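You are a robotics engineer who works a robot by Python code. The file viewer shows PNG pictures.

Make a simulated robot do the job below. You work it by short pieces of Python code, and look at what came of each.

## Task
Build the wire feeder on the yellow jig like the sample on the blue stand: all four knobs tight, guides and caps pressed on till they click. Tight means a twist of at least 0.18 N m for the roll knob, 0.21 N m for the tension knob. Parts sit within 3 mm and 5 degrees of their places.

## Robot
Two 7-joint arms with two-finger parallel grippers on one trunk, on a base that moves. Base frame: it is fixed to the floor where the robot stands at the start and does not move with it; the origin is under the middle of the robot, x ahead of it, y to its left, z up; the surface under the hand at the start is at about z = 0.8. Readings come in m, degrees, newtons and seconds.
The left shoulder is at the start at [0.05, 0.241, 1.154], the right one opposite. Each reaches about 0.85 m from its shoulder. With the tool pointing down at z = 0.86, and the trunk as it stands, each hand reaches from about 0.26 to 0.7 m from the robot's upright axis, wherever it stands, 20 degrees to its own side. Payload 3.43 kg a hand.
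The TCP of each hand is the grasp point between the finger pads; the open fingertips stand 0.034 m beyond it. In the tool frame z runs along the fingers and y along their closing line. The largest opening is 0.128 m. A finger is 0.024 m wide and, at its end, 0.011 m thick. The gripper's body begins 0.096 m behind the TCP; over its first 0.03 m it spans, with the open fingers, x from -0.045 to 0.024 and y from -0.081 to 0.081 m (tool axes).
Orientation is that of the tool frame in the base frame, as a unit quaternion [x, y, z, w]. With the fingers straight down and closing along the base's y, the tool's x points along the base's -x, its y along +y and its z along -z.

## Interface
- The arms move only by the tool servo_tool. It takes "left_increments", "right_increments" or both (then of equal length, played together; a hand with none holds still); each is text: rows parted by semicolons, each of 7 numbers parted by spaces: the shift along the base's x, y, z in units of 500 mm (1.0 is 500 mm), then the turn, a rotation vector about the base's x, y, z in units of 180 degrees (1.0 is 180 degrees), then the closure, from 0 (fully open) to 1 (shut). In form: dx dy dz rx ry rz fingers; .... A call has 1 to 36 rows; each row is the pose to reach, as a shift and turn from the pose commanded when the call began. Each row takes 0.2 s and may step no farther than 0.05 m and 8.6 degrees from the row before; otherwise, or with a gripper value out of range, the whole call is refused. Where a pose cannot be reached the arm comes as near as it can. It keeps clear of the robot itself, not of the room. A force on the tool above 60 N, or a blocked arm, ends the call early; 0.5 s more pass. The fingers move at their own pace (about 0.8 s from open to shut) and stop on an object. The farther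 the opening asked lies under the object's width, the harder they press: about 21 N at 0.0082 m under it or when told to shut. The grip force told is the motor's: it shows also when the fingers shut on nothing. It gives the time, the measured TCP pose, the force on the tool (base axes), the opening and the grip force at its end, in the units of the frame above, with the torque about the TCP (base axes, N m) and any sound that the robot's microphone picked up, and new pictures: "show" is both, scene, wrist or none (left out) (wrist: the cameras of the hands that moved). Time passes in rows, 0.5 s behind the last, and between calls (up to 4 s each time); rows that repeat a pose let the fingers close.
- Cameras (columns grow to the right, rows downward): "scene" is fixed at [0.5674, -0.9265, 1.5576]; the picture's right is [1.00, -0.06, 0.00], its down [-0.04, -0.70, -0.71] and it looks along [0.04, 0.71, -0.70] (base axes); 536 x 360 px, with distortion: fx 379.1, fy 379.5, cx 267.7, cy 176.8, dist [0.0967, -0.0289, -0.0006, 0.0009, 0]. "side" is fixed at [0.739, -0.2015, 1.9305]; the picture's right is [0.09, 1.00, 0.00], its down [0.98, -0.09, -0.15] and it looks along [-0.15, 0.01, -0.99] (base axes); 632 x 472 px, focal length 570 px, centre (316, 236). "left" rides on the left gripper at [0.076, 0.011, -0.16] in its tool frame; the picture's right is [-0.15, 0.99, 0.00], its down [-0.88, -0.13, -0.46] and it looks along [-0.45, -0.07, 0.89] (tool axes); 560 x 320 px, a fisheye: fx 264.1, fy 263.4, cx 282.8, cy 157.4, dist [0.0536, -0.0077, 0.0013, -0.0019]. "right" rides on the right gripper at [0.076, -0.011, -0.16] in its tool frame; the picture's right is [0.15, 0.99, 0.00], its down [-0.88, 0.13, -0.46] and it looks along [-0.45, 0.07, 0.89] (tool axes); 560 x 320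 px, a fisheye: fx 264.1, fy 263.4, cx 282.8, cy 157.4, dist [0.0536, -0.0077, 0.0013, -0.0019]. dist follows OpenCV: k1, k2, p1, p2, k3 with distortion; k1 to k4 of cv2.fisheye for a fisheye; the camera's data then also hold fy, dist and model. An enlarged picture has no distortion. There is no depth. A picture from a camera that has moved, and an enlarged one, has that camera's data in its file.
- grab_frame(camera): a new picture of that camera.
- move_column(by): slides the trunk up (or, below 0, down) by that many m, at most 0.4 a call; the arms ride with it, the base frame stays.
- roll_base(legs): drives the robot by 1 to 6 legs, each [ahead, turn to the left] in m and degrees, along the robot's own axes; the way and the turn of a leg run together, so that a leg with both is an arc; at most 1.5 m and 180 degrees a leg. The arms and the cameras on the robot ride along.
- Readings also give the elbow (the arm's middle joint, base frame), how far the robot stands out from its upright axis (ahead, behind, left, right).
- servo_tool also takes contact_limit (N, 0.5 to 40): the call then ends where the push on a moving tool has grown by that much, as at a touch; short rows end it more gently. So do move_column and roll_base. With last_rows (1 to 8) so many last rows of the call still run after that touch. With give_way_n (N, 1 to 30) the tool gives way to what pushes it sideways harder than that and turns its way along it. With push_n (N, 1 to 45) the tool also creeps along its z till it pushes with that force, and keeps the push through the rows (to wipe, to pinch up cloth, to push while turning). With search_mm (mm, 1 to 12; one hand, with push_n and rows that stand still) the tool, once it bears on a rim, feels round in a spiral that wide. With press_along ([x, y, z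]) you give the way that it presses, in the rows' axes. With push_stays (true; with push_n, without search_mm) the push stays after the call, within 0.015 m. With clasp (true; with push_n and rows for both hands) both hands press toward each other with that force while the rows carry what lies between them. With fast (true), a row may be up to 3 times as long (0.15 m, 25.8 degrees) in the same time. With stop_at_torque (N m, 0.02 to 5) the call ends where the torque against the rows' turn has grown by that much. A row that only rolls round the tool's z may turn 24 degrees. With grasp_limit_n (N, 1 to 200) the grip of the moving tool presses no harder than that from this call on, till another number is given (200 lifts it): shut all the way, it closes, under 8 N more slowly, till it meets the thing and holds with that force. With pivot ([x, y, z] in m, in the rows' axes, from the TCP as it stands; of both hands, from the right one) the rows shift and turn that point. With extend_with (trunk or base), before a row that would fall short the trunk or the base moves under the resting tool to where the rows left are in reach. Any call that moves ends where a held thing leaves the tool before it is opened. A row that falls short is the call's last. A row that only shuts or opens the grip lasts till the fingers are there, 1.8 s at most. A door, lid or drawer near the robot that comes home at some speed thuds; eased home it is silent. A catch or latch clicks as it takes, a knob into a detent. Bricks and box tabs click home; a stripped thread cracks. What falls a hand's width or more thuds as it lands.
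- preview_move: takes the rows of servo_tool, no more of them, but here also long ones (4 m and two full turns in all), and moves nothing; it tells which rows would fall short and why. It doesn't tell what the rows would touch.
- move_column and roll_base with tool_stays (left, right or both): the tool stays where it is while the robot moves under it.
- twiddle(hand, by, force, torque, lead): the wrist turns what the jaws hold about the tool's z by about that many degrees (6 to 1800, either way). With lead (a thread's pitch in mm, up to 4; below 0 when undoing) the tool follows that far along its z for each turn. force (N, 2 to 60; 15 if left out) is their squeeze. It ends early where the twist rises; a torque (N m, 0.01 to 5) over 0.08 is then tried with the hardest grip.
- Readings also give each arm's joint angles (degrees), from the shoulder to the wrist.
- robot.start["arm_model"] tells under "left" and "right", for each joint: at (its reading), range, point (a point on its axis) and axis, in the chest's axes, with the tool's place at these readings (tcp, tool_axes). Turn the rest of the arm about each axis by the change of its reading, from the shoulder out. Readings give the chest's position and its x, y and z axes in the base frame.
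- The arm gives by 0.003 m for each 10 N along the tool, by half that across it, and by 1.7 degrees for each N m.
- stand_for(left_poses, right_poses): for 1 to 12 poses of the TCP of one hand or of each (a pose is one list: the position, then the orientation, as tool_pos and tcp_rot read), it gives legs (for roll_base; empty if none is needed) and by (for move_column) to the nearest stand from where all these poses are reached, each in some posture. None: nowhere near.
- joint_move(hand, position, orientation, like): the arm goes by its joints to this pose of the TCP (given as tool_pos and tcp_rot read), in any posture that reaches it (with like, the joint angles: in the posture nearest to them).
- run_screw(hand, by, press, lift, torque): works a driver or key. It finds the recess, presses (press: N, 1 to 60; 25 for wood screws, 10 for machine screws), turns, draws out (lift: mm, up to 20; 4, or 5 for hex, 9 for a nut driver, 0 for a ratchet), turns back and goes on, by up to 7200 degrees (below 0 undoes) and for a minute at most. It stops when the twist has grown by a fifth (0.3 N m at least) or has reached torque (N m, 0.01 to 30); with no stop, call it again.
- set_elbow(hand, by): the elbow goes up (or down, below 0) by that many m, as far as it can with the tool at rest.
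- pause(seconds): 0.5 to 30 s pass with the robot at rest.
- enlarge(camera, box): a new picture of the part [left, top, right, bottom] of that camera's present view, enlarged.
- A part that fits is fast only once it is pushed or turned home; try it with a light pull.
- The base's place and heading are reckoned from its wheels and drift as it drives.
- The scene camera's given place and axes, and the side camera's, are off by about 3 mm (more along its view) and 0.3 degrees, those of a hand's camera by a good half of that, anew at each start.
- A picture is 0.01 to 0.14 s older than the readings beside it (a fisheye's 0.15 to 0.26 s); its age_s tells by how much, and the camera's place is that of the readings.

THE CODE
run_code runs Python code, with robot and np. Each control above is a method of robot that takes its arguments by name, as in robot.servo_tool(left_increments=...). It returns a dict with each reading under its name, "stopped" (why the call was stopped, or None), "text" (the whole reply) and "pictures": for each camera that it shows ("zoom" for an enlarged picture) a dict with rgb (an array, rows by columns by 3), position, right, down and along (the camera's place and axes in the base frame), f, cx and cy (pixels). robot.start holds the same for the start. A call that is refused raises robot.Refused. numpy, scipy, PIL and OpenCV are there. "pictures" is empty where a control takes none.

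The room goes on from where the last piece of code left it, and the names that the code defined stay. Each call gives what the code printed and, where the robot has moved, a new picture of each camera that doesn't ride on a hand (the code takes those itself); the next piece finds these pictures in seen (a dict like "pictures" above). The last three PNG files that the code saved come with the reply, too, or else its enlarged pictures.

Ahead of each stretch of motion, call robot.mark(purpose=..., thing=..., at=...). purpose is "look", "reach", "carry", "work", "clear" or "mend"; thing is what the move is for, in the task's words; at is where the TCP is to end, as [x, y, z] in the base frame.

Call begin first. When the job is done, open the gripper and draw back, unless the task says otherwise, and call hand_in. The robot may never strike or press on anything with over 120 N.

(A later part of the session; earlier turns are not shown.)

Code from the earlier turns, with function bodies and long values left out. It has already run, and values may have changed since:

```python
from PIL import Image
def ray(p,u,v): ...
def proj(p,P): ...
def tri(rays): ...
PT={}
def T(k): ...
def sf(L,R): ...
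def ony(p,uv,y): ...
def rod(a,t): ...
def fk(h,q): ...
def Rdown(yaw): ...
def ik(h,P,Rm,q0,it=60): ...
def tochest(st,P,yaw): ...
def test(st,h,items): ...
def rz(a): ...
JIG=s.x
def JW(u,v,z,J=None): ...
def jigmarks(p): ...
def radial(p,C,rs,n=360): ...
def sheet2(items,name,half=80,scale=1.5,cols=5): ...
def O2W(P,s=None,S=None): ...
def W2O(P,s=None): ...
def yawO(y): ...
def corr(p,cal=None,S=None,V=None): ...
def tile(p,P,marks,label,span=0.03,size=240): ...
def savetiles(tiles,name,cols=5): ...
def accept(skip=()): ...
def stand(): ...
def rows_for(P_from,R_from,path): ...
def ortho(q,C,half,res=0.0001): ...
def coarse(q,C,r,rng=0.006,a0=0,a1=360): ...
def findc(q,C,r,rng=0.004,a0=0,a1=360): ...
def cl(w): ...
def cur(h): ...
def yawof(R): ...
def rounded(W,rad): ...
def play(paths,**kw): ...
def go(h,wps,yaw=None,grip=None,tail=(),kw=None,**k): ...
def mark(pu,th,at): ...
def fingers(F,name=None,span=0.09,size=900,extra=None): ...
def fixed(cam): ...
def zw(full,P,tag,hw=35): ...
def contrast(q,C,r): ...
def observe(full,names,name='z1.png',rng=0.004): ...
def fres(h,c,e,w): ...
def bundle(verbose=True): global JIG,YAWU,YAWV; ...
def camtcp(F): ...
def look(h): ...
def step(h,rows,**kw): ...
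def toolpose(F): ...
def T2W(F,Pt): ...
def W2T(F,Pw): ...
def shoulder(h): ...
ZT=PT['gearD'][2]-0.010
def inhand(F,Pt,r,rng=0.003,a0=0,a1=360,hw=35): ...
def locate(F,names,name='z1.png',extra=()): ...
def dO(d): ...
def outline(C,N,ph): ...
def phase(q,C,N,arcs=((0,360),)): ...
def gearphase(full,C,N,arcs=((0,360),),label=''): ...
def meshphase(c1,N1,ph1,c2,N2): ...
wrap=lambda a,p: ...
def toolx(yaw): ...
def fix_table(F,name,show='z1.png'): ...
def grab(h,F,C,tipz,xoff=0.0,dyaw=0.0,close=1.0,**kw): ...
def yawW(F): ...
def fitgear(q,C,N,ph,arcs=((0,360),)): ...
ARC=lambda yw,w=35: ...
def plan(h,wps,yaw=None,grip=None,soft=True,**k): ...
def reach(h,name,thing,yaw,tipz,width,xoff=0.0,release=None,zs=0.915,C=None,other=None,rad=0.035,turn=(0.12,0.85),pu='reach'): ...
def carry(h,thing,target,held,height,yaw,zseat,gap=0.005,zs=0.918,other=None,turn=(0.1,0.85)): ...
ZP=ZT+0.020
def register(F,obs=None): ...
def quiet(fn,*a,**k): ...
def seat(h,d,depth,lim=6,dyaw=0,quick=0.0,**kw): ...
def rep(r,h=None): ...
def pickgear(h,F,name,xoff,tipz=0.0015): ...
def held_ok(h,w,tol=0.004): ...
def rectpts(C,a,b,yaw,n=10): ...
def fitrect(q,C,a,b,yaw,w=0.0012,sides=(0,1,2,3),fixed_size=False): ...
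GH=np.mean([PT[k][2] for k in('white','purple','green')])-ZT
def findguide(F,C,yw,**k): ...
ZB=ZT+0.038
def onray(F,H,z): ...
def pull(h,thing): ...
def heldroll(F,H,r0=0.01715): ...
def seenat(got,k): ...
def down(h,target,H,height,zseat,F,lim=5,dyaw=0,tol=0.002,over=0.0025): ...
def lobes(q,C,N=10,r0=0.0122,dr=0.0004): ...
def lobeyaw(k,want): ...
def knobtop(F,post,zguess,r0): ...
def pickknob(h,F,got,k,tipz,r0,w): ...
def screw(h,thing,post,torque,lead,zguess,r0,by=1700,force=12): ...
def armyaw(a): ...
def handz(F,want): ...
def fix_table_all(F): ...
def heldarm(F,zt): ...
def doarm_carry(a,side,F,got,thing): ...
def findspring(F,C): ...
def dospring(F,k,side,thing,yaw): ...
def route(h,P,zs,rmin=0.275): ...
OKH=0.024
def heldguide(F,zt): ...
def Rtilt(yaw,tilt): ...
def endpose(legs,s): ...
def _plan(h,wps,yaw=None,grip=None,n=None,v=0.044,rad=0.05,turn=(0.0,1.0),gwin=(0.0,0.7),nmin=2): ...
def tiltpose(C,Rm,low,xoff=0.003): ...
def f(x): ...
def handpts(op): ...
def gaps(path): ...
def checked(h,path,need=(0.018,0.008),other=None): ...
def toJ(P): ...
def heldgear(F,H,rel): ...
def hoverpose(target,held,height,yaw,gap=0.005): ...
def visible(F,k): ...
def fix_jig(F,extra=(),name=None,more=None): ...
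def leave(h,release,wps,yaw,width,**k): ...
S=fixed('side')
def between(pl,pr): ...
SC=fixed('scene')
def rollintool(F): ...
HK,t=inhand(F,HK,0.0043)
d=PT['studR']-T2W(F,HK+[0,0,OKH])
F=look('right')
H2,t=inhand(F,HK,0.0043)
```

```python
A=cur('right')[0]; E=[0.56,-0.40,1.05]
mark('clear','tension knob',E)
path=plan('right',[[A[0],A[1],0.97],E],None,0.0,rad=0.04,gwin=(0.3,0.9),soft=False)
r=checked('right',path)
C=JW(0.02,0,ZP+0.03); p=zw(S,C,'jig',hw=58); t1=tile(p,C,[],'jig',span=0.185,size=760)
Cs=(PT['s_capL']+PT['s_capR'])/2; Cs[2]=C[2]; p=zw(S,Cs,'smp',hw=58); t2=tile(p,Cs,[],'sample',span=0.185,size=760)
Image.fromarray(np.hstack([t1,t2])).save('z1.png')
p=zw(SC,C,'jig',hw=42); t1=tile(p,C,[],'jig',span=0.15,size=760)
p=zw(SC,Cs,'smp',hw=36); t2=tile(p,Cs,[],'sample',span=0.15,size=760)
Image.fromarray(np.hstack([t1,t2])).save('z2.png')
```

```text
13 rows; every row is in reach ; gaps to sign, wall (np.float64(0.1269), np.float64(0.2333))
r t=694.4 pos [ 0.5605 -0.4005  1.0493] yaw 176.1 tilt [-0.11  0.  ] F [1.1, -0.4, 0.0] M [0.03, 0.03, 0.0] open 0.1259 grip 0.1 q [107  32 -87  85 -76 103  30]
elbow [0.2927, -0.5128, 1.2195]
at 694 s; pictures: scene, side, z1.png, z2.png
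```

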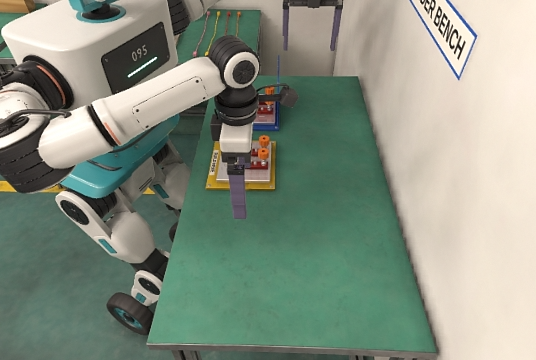

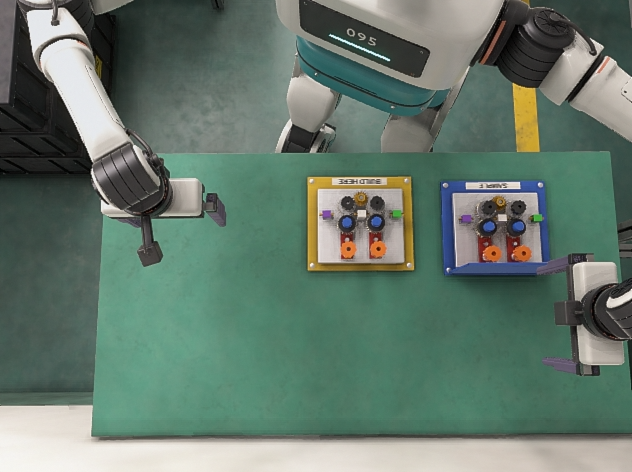

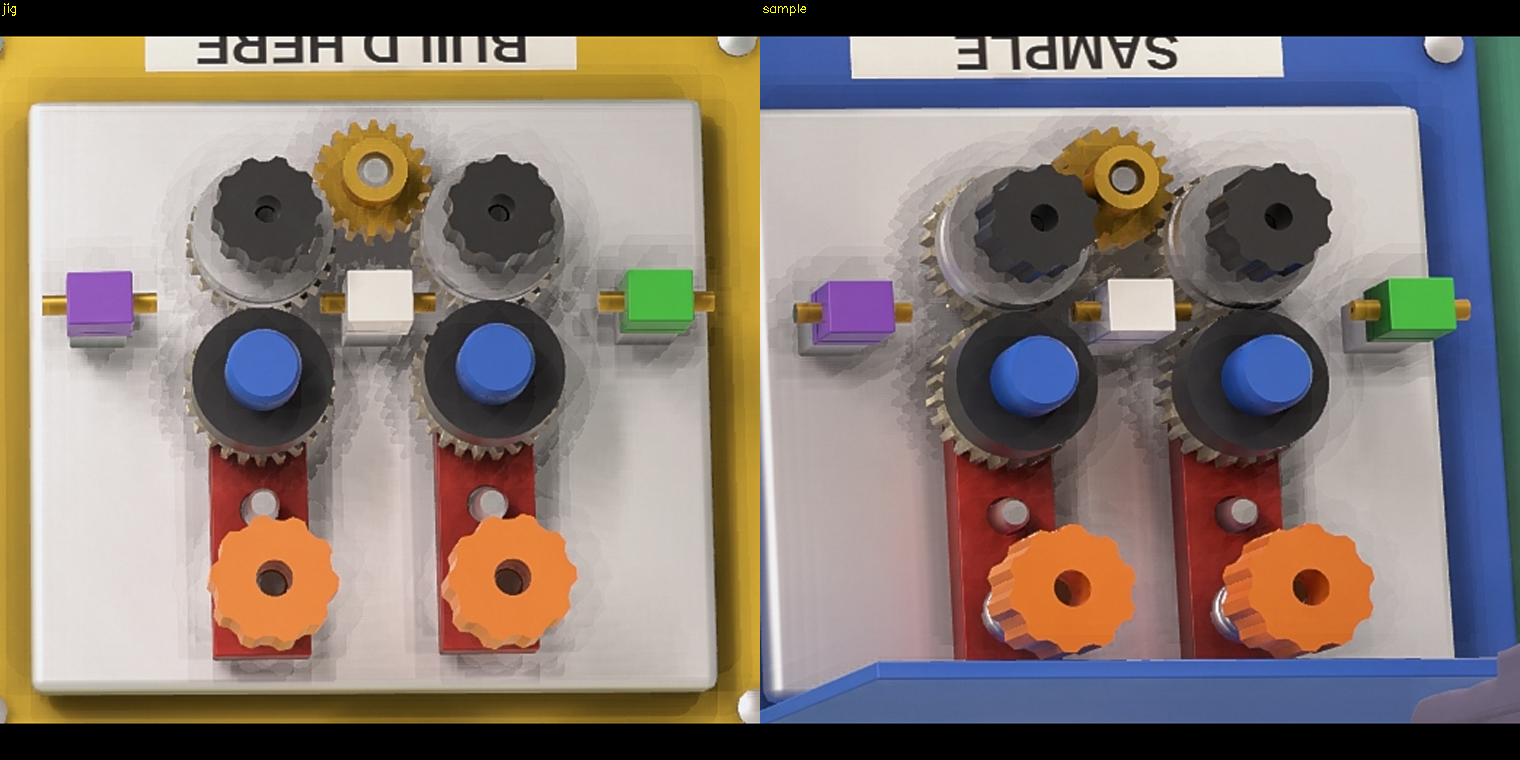

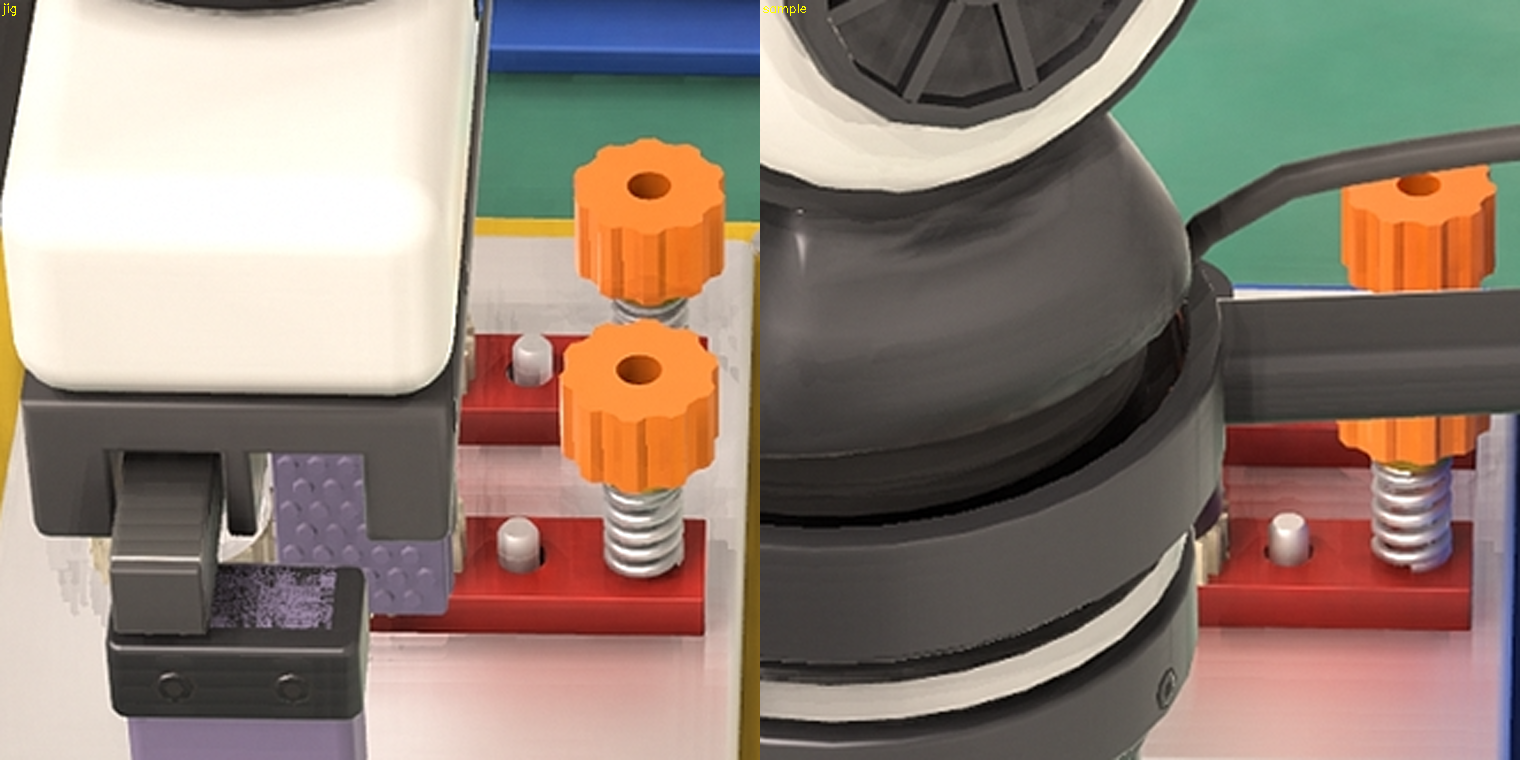

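```python
FR=look('right'); FL=look('left')
for nm,FF in (('R',FR),('L',FL)):
    try: fix_jig(FF)
    except Exception as e: print(nm,'no registration',e)
Cj=JW(0.02,0,ZP+0.03); tl=[]
for FF in (FR,FL):
    try:
        p=zw(FF,Cj,'jig',hw=60); tl.append(tile(p,Cj,[],FF['view'],span=0.19,size=760))
    except Exception as e: print(e)
if tl: Image.fromarray(np.hstack(tl)).save('z1.png')
print([k for k in PT if k.startswith('pin')])
for k in [k for k in ('pinP','pinW','pinG') if k in PT]:
    G=np.array([PT[k][0],PT[k][1],ZB+GH]); out=[]
    for FF,hw in ((S,14),(FR,25)):
        try:
            p=zw(FF,G,'g'+k,hw=hw); q=corr(p); C,a,b,yw,rms=fitrect(q,G,0.016,0.013,JIG[2]+90,w=0.002); C,a,b,yw,rms=fitrect(q,C,0.016,0.013,yw,w=0.0006)
            out.append(ray(q,*proj(q,C))); print(k,FF['cam'],np.round((C-G)*1e3,2),'%.1f x %.1f yaw off %.1f rms %.3f'%(a*1e3,b*1e3,yw-JIG[2]-90,rms))
        except Exception as e: print(k,FF['cam'],e)
    if len(out)==2: Pq,e=tri(out); print('  top %.1f mm'%((Pq[2]-ZT)*1e3),np.round(np.array(e)*1e3,2))
for k,P0k,r0,zt in (('capL',PT['axleL'],0.0078,0.0646),('capR',PT['axleR'],0.0078,0.0646),('oL',PT['studL'],0.0043,0.078),('oR',PT['studR'],0.0043,0.078),('kL',PT['kL'],0.0033,0.072),('kR',PT['kR'],0.0033,0.072)):
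    G=np.array([P0k[0],P0k[1],ZT+zt]); out=[]
    for FF,hw in ((S,14),(FR,25)):
        try:
            p=zw(FF,G,'c'+k,hw=hw); q=corr(p); C,r2,rms=findc(q,G,r0,0.002); out.append(ray(q,*proj(q,C)))
        except Exception as e: print(k,FF['cam'],e)
    if len(out)==2: Pq,e=tri(out); print(k,'in jig',np.round(np.array(toJ(Pq))[:2]*1e3,1),'top %.1f mm'%((Pq[2]-ZT)*1e3),np.round(np.array(e)*1e3,2))
```

```text
v127r tcp by camera [ 0.56   -0.4007  1.0489] minus reading [-0.5 -0.2 -0.4] yaw 176.15 tilt [-0.15  0.09]
v128l tcp by camera [0.76   0.1689 1.0596] minus reading [-0.2 -1.1 -0. ] yaw -94.22 tilt [ 0.03 -0.3 ]
view offset [ 0.22 -0.52 -0.13] [ 0.12  0.   -0.02] res {'pivotL': 0.24, 'pivotR': 0.08, 'rivNL': 0.08, 'rivFL': 0.03, 'rivFR': 0.08, 'kR': 0.02, 'kL': 0.07, 'oL': 0.12}
view offset [-0.15  1.39 -0.59] [ 0.06 -0.   -0.07] res {'rivFL': 0.01}
['pinion', 'pinP', 'pinW', 'pinG', 'pinion0']
pinP side [0.15 0.   0.  ] 16.1 x 13.0 yaw off 0.6 rms 0.010
pinP right [-0.09 -0.06  0.  ] 15.9 x 12.4 yaw off 1.4 rms 0.006
  top 54.5 mm [0.12 0.12]
pinW side [-0.1  -0.16  0.  ] 16.4 x 12.7 yaw off 0.2 rms 0.011
pinW right [-0.1  -0.04  0.  ] 16.1 x 12.7 yaw off 0.1 rms 0.008
  top 54.7 mm [0. 0.]
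pinG side [0.15 0.09 0.  ] 15.8 x 13.0 yaw off -0.0 rms 0.008
pinG right [-0.28  0.13  0.  ] 16.0 x 12.7 yaw off -0.4 rms 0.004
  top 54.6 mm [0.21 0.21]
capL in jig [17.3 27.2] top 65.0 mm [0.01 0.01]
capR in jig [ 18.6 -28.9] top 64.9 mm [0.05 0.05]
oL in jig [72.  28.1] top 77.6 mm [0.05 0.05]
oR in jig [ 72.  -27.9] top 77.5 mm [0.05 0.05]
kL in jig [-18.   28.2] top 71.4 mm [0.16 0.16]
kR in jig [-18.  -27.8] top 71.3 mm [0.19 0.19]
at 694 s; pictures: z1.png
```

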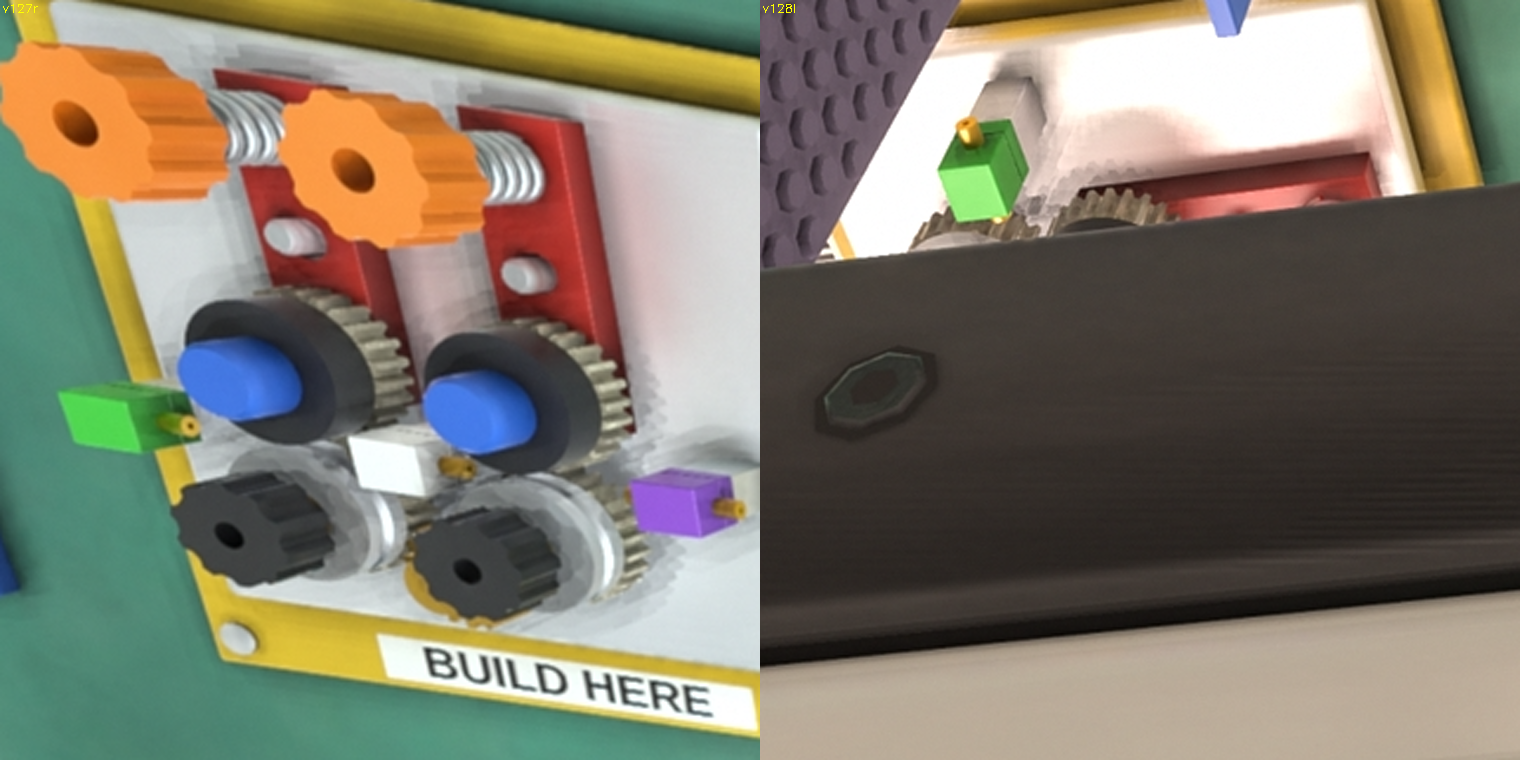

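Request:
hand_in()

```text
Handed in.
```

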